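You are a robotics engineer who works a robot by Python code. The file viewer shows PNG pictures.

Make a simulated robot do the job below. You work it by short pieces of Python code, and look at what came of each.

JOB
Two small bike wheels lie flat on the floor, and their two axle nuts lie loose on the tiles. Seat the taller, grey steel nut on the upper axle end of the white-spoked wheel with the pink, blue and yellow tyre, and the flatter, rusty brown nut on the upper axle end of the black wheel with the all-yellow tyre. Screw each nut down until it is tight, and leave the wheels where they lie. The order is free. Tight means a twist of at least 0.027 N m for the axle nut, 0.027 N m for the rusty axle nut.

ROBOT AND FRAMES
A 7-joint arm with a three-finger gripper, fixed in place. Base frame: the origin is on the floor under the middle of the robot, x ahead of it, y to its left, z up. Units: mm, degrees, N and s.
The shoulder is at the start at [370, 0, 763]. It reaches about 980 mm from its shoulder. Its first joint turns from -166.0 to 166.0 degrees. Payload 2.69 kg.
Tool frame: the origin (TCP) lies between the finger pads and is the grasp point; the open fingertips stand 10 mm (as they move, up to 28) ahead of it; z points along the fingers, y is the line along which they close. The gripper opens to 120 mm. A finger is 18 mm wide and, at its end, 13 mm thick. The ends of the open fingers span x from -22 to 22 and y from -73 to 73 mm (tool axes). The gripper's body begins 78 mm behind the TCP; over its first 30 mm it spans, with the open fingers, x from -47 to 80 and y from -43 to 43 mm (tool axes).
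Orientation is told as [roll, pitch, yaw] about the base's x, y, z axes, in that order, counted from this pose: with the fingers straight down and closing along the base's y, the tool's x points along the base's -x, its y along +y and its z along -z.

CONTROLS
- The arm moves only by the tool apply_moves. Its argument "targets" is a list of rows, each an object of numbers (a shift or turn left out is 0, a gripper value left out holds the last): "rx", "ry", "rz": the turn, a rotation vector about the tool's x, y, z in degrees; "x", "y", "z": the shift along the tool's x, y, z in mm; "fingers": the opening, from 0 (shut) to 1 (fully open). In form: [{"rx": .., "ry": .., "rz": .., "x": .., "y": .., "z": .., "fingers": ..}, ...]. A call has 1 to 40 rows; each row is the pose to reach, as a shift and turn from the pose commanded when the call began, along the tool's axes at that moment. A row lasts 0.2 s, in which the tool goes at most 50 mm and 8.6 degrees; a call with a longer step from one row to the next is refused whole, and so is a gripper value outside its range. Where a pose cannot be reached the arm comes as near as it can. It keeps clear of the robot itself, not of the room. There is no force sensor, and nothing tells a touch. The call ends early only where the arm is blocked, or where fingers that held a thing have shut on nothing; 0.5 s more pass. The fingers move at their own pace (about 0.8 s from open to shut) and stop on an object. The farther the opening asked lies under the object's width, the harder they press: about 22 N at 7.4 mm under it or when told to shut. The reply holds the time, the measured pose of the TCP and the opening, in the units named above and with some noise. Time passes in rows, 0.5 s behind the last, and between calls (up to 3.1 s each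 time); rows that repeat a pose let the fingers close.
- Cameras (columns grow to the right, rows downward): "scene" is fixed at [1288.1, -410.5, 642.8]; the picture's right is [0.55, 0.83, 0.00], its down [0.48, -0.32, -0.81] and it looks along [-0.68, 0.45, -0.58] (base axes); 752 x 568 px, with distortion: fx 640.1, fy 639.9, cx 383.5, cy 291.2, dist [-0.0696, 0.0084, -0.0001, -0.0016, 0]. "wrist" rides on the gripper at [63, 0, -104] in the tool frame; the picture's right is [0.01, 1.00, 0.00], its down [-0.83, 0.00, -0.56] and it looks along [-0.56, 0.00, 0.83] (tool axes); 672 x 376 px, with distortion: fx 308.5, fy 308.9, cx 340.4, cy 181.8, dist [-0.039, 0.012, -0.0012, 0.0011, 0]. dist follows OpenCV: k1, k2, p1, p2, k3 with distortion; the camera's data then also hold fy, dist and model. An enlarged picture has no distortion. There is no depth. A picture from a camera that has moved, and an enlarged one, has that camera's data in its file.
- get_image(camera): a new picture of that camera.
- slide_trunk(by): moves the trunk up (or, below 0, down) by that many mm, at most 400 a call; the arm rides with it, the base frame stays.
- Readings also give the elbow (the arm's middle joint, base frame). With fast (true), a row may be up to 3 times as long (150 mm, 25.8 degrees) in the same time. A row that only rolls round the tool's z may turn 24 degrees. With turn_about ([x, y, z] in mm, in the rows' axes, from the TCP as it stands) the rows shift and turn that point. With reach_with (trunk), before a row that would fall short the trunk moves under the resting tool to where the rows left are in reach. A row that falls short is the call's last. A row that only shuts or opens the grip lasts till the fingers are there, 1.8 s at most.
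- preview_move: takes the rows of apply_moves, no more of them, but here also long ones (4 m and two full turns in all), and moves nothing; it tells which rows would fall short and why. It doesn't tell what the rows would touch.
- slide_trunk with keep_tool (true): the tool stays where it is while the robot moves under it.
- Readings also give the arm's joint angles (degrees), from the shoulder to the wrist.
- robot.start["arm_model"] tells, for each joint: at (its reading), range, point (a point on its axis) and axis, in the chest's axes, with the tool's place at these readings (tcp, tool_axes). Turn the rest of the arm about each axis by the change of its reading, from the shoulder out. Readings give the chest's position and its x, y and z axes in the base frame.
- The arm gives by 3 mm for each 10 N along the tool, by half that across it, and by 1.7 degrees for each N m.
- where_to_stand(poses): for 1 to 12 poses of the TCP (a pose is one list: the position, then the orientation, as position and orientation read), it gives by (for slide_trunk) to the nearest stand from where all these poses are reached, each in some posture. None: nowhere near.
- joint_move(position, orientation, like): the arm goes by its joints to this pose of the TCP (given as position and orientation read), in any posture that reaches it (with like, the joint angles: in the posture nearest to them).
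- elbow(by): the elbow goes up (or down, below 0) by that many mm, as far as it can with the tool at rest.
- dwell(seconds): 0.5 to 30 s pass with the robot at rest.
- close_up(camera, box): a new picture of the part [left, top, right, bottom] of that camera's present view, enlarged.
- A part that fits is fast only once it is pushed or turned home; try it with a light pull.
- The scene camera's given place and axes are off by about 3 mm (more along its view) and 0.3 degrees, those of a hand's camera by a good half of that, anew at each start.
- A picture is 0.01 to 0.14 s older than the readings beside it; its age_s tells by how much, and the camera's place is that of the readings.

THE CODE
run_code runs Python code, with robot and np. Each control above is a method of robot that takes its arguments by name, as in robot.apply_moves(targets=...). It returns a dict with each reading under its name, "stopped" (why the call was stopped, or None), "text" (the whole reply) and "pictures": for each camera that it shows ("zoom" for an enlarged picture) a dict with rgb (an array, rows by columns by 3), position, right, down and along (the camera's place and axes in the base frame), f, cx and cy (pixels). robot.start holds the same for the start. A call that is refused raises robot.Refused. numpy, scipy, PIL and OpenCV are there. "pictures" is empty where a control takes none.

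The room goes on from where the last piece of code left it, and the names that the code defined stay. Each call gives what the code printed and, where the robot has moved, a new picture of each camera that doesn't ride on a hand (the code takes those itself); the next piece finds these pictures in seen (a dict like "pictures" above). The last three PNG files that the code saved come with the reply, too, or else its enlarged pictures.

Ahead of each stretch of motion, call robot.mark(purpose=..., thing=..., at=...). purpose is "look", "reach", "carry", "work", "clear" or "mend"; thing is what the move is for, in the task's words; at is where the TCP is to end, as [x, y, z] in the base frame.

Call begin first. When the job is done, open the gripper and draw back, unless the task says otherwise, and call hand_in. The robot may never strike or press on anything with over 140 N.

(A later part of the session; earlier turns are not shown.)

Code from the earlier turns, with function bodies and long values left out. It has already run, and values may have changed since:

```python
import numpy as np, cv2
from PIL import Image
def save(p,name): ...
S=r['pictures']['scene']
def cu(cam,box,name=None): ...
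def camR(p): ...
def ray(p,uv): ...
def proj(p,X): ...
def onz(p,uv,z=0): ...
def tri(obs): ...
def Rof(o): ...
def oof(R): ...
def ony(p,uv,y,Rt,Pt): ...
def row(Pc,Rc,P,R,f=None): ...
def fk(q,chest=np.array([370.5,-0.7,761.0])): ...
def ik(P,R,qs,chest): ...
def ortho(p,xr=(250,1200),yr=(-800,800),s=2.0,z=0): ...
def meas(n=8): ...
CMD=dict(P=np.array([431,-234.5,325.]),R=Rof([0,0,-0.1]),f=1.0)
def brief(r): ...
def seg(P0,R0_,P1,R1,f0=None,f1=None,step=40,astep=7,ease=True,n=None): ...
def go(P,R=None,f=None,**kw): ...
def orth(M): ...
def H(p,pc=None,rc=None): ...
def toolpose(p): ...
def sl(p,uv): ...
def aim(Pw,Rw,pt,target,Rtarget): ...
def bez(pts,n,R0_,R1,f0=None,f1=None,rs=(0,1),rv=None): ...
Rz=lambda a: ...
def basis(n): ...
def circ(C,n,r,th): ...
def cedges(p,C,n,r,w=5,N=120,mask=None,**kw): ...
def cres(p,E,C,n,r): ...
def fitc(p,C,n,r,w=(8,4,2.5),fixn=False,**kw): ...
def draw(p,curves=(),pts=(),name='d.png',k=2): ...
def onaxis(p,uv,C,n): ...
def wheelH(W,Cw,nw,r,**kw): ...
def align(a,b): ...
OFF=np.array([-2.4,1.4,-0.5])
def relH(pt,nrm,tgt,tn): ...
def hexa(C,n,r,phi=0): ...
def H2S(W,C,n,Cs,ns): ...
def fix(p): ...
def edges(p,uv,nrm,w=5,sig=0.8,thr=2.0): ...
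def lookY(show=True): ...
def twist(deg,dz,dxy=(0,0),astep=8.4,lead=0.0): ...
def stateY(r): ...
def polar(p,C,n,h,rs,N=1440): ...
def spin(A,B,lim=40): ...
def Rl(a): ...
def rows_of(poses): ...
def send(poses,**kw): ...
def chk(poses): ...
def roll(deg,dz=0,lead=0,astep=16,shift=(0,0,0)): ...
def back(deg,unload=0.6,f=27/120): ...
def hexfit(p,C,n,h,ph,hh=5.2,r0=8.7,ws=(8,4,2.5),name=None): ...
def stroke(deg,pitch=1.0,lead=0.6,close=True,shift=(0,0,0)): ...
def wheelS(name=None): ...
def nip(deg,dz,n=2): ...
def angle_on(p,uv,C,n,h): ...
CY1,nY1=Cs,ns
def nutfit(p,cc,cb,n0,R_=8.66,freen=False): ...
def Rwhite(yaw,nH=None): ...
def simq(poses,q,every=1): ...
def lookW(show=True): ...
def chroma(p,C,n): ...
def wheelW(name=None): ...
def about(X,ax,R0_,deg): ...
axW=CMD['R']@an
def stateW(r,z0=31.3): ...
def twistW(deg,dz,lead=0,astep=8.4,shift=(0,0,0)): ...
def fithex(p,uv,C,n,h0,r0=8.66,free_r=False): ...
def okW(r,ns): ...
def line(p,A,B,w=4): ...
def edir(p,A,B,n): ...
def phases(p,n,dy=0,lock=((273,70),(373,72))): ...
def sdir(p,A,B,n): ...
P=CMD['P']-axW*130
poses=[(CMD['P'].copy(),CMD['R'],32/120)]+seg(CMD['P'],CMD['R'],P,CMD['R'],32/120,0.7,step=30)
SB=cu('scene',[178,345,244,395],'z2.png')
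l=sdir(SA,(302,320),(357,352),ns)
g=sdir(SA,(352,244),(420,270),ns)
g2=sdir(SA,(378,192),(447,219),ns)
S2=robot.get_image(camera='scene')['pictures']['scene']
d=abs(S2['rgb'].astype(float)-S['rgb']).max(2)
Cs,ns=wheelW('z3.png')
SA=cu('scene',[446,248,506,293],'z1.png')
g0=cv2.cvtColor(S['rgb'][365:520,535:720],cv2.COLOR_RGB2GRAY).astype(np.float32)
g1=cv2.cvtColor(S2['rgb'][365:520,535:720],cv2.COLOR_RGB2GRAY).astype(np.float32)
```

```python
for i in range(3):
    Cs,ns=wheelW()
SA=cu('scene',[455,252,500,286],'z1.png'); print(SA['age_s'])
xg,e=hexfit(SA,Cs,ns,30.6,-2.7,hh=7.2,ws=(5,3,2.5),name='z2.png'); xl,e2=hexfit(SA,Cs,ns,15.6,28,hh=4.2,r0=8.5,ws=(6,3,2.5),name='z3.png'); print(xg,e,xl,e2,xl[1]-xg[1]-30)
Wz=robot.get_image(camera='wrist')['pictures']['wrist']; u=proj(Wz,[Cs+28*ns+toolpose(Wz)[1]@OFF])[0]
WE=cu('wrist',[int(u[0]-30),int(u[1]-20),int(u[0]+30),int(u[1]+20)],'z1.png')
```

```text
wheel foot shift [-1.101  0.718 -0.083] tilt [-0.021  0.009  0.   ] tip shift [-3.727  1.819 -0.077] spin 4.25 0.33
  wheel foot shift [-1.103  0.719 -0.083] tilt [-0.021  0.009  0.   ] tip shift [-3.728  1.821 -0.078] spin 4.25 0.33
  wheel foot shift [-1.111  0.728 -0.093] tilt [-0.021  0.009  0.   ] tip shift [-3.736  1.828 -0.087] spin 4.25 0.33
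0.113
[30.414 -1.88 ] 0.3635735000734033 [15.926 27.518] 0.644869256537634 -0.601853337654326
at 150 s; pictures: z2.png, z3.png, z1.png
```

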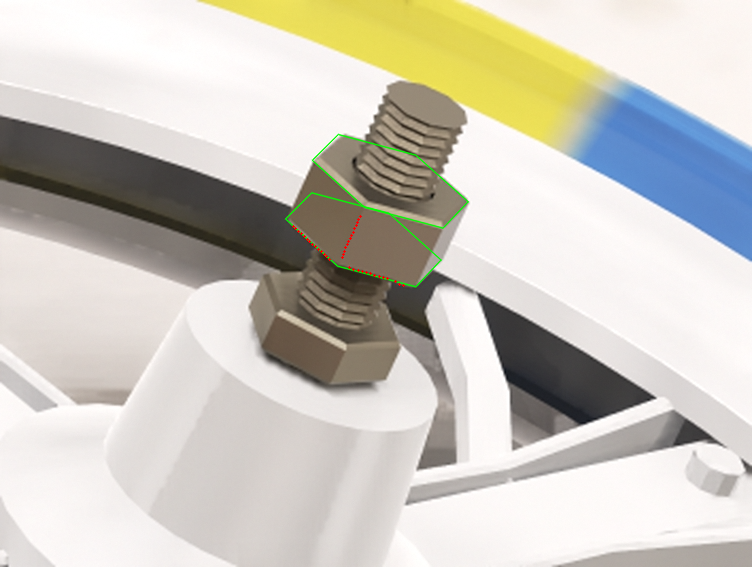

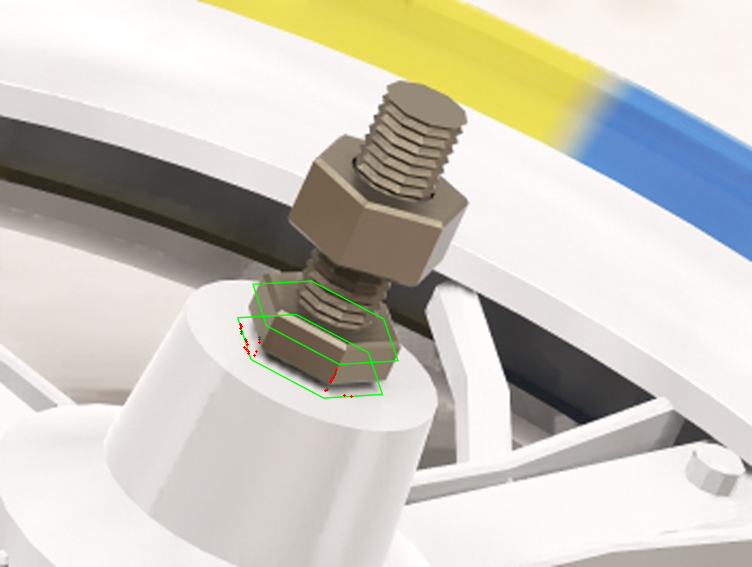

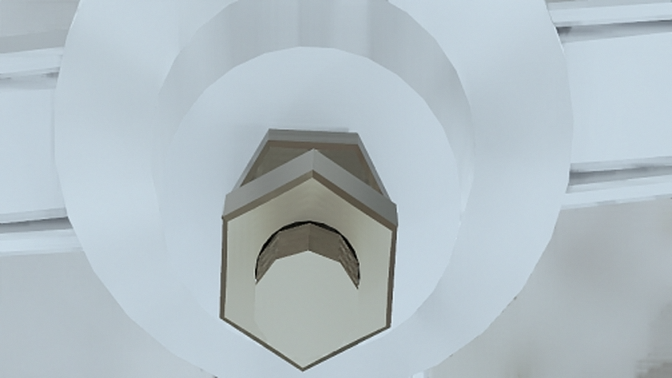

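```python
n=-toolpose(WE)[1].T@ns
g=[edir(WE,A,B,n) for A,B in (((220,319),(302,371)),((302,371),(391,326)),((222,218),(312,169)),((312,169),(398,225)))]
l=edir(WE,(268,140),(358,144),n); print(g,l,np.mean(g)-l+30)
```

```text
[np.float64(2.8865060577902852), np.float64(2.6286976232575796), np.float64(2.746286153129816), np.float64(2.8490806176282604)] 32.38190473305953 0.3957378798919571
at 150 s; pictures: none, as the robot has not moved
```

Request:
hand_in()

```text
Handed in.
```

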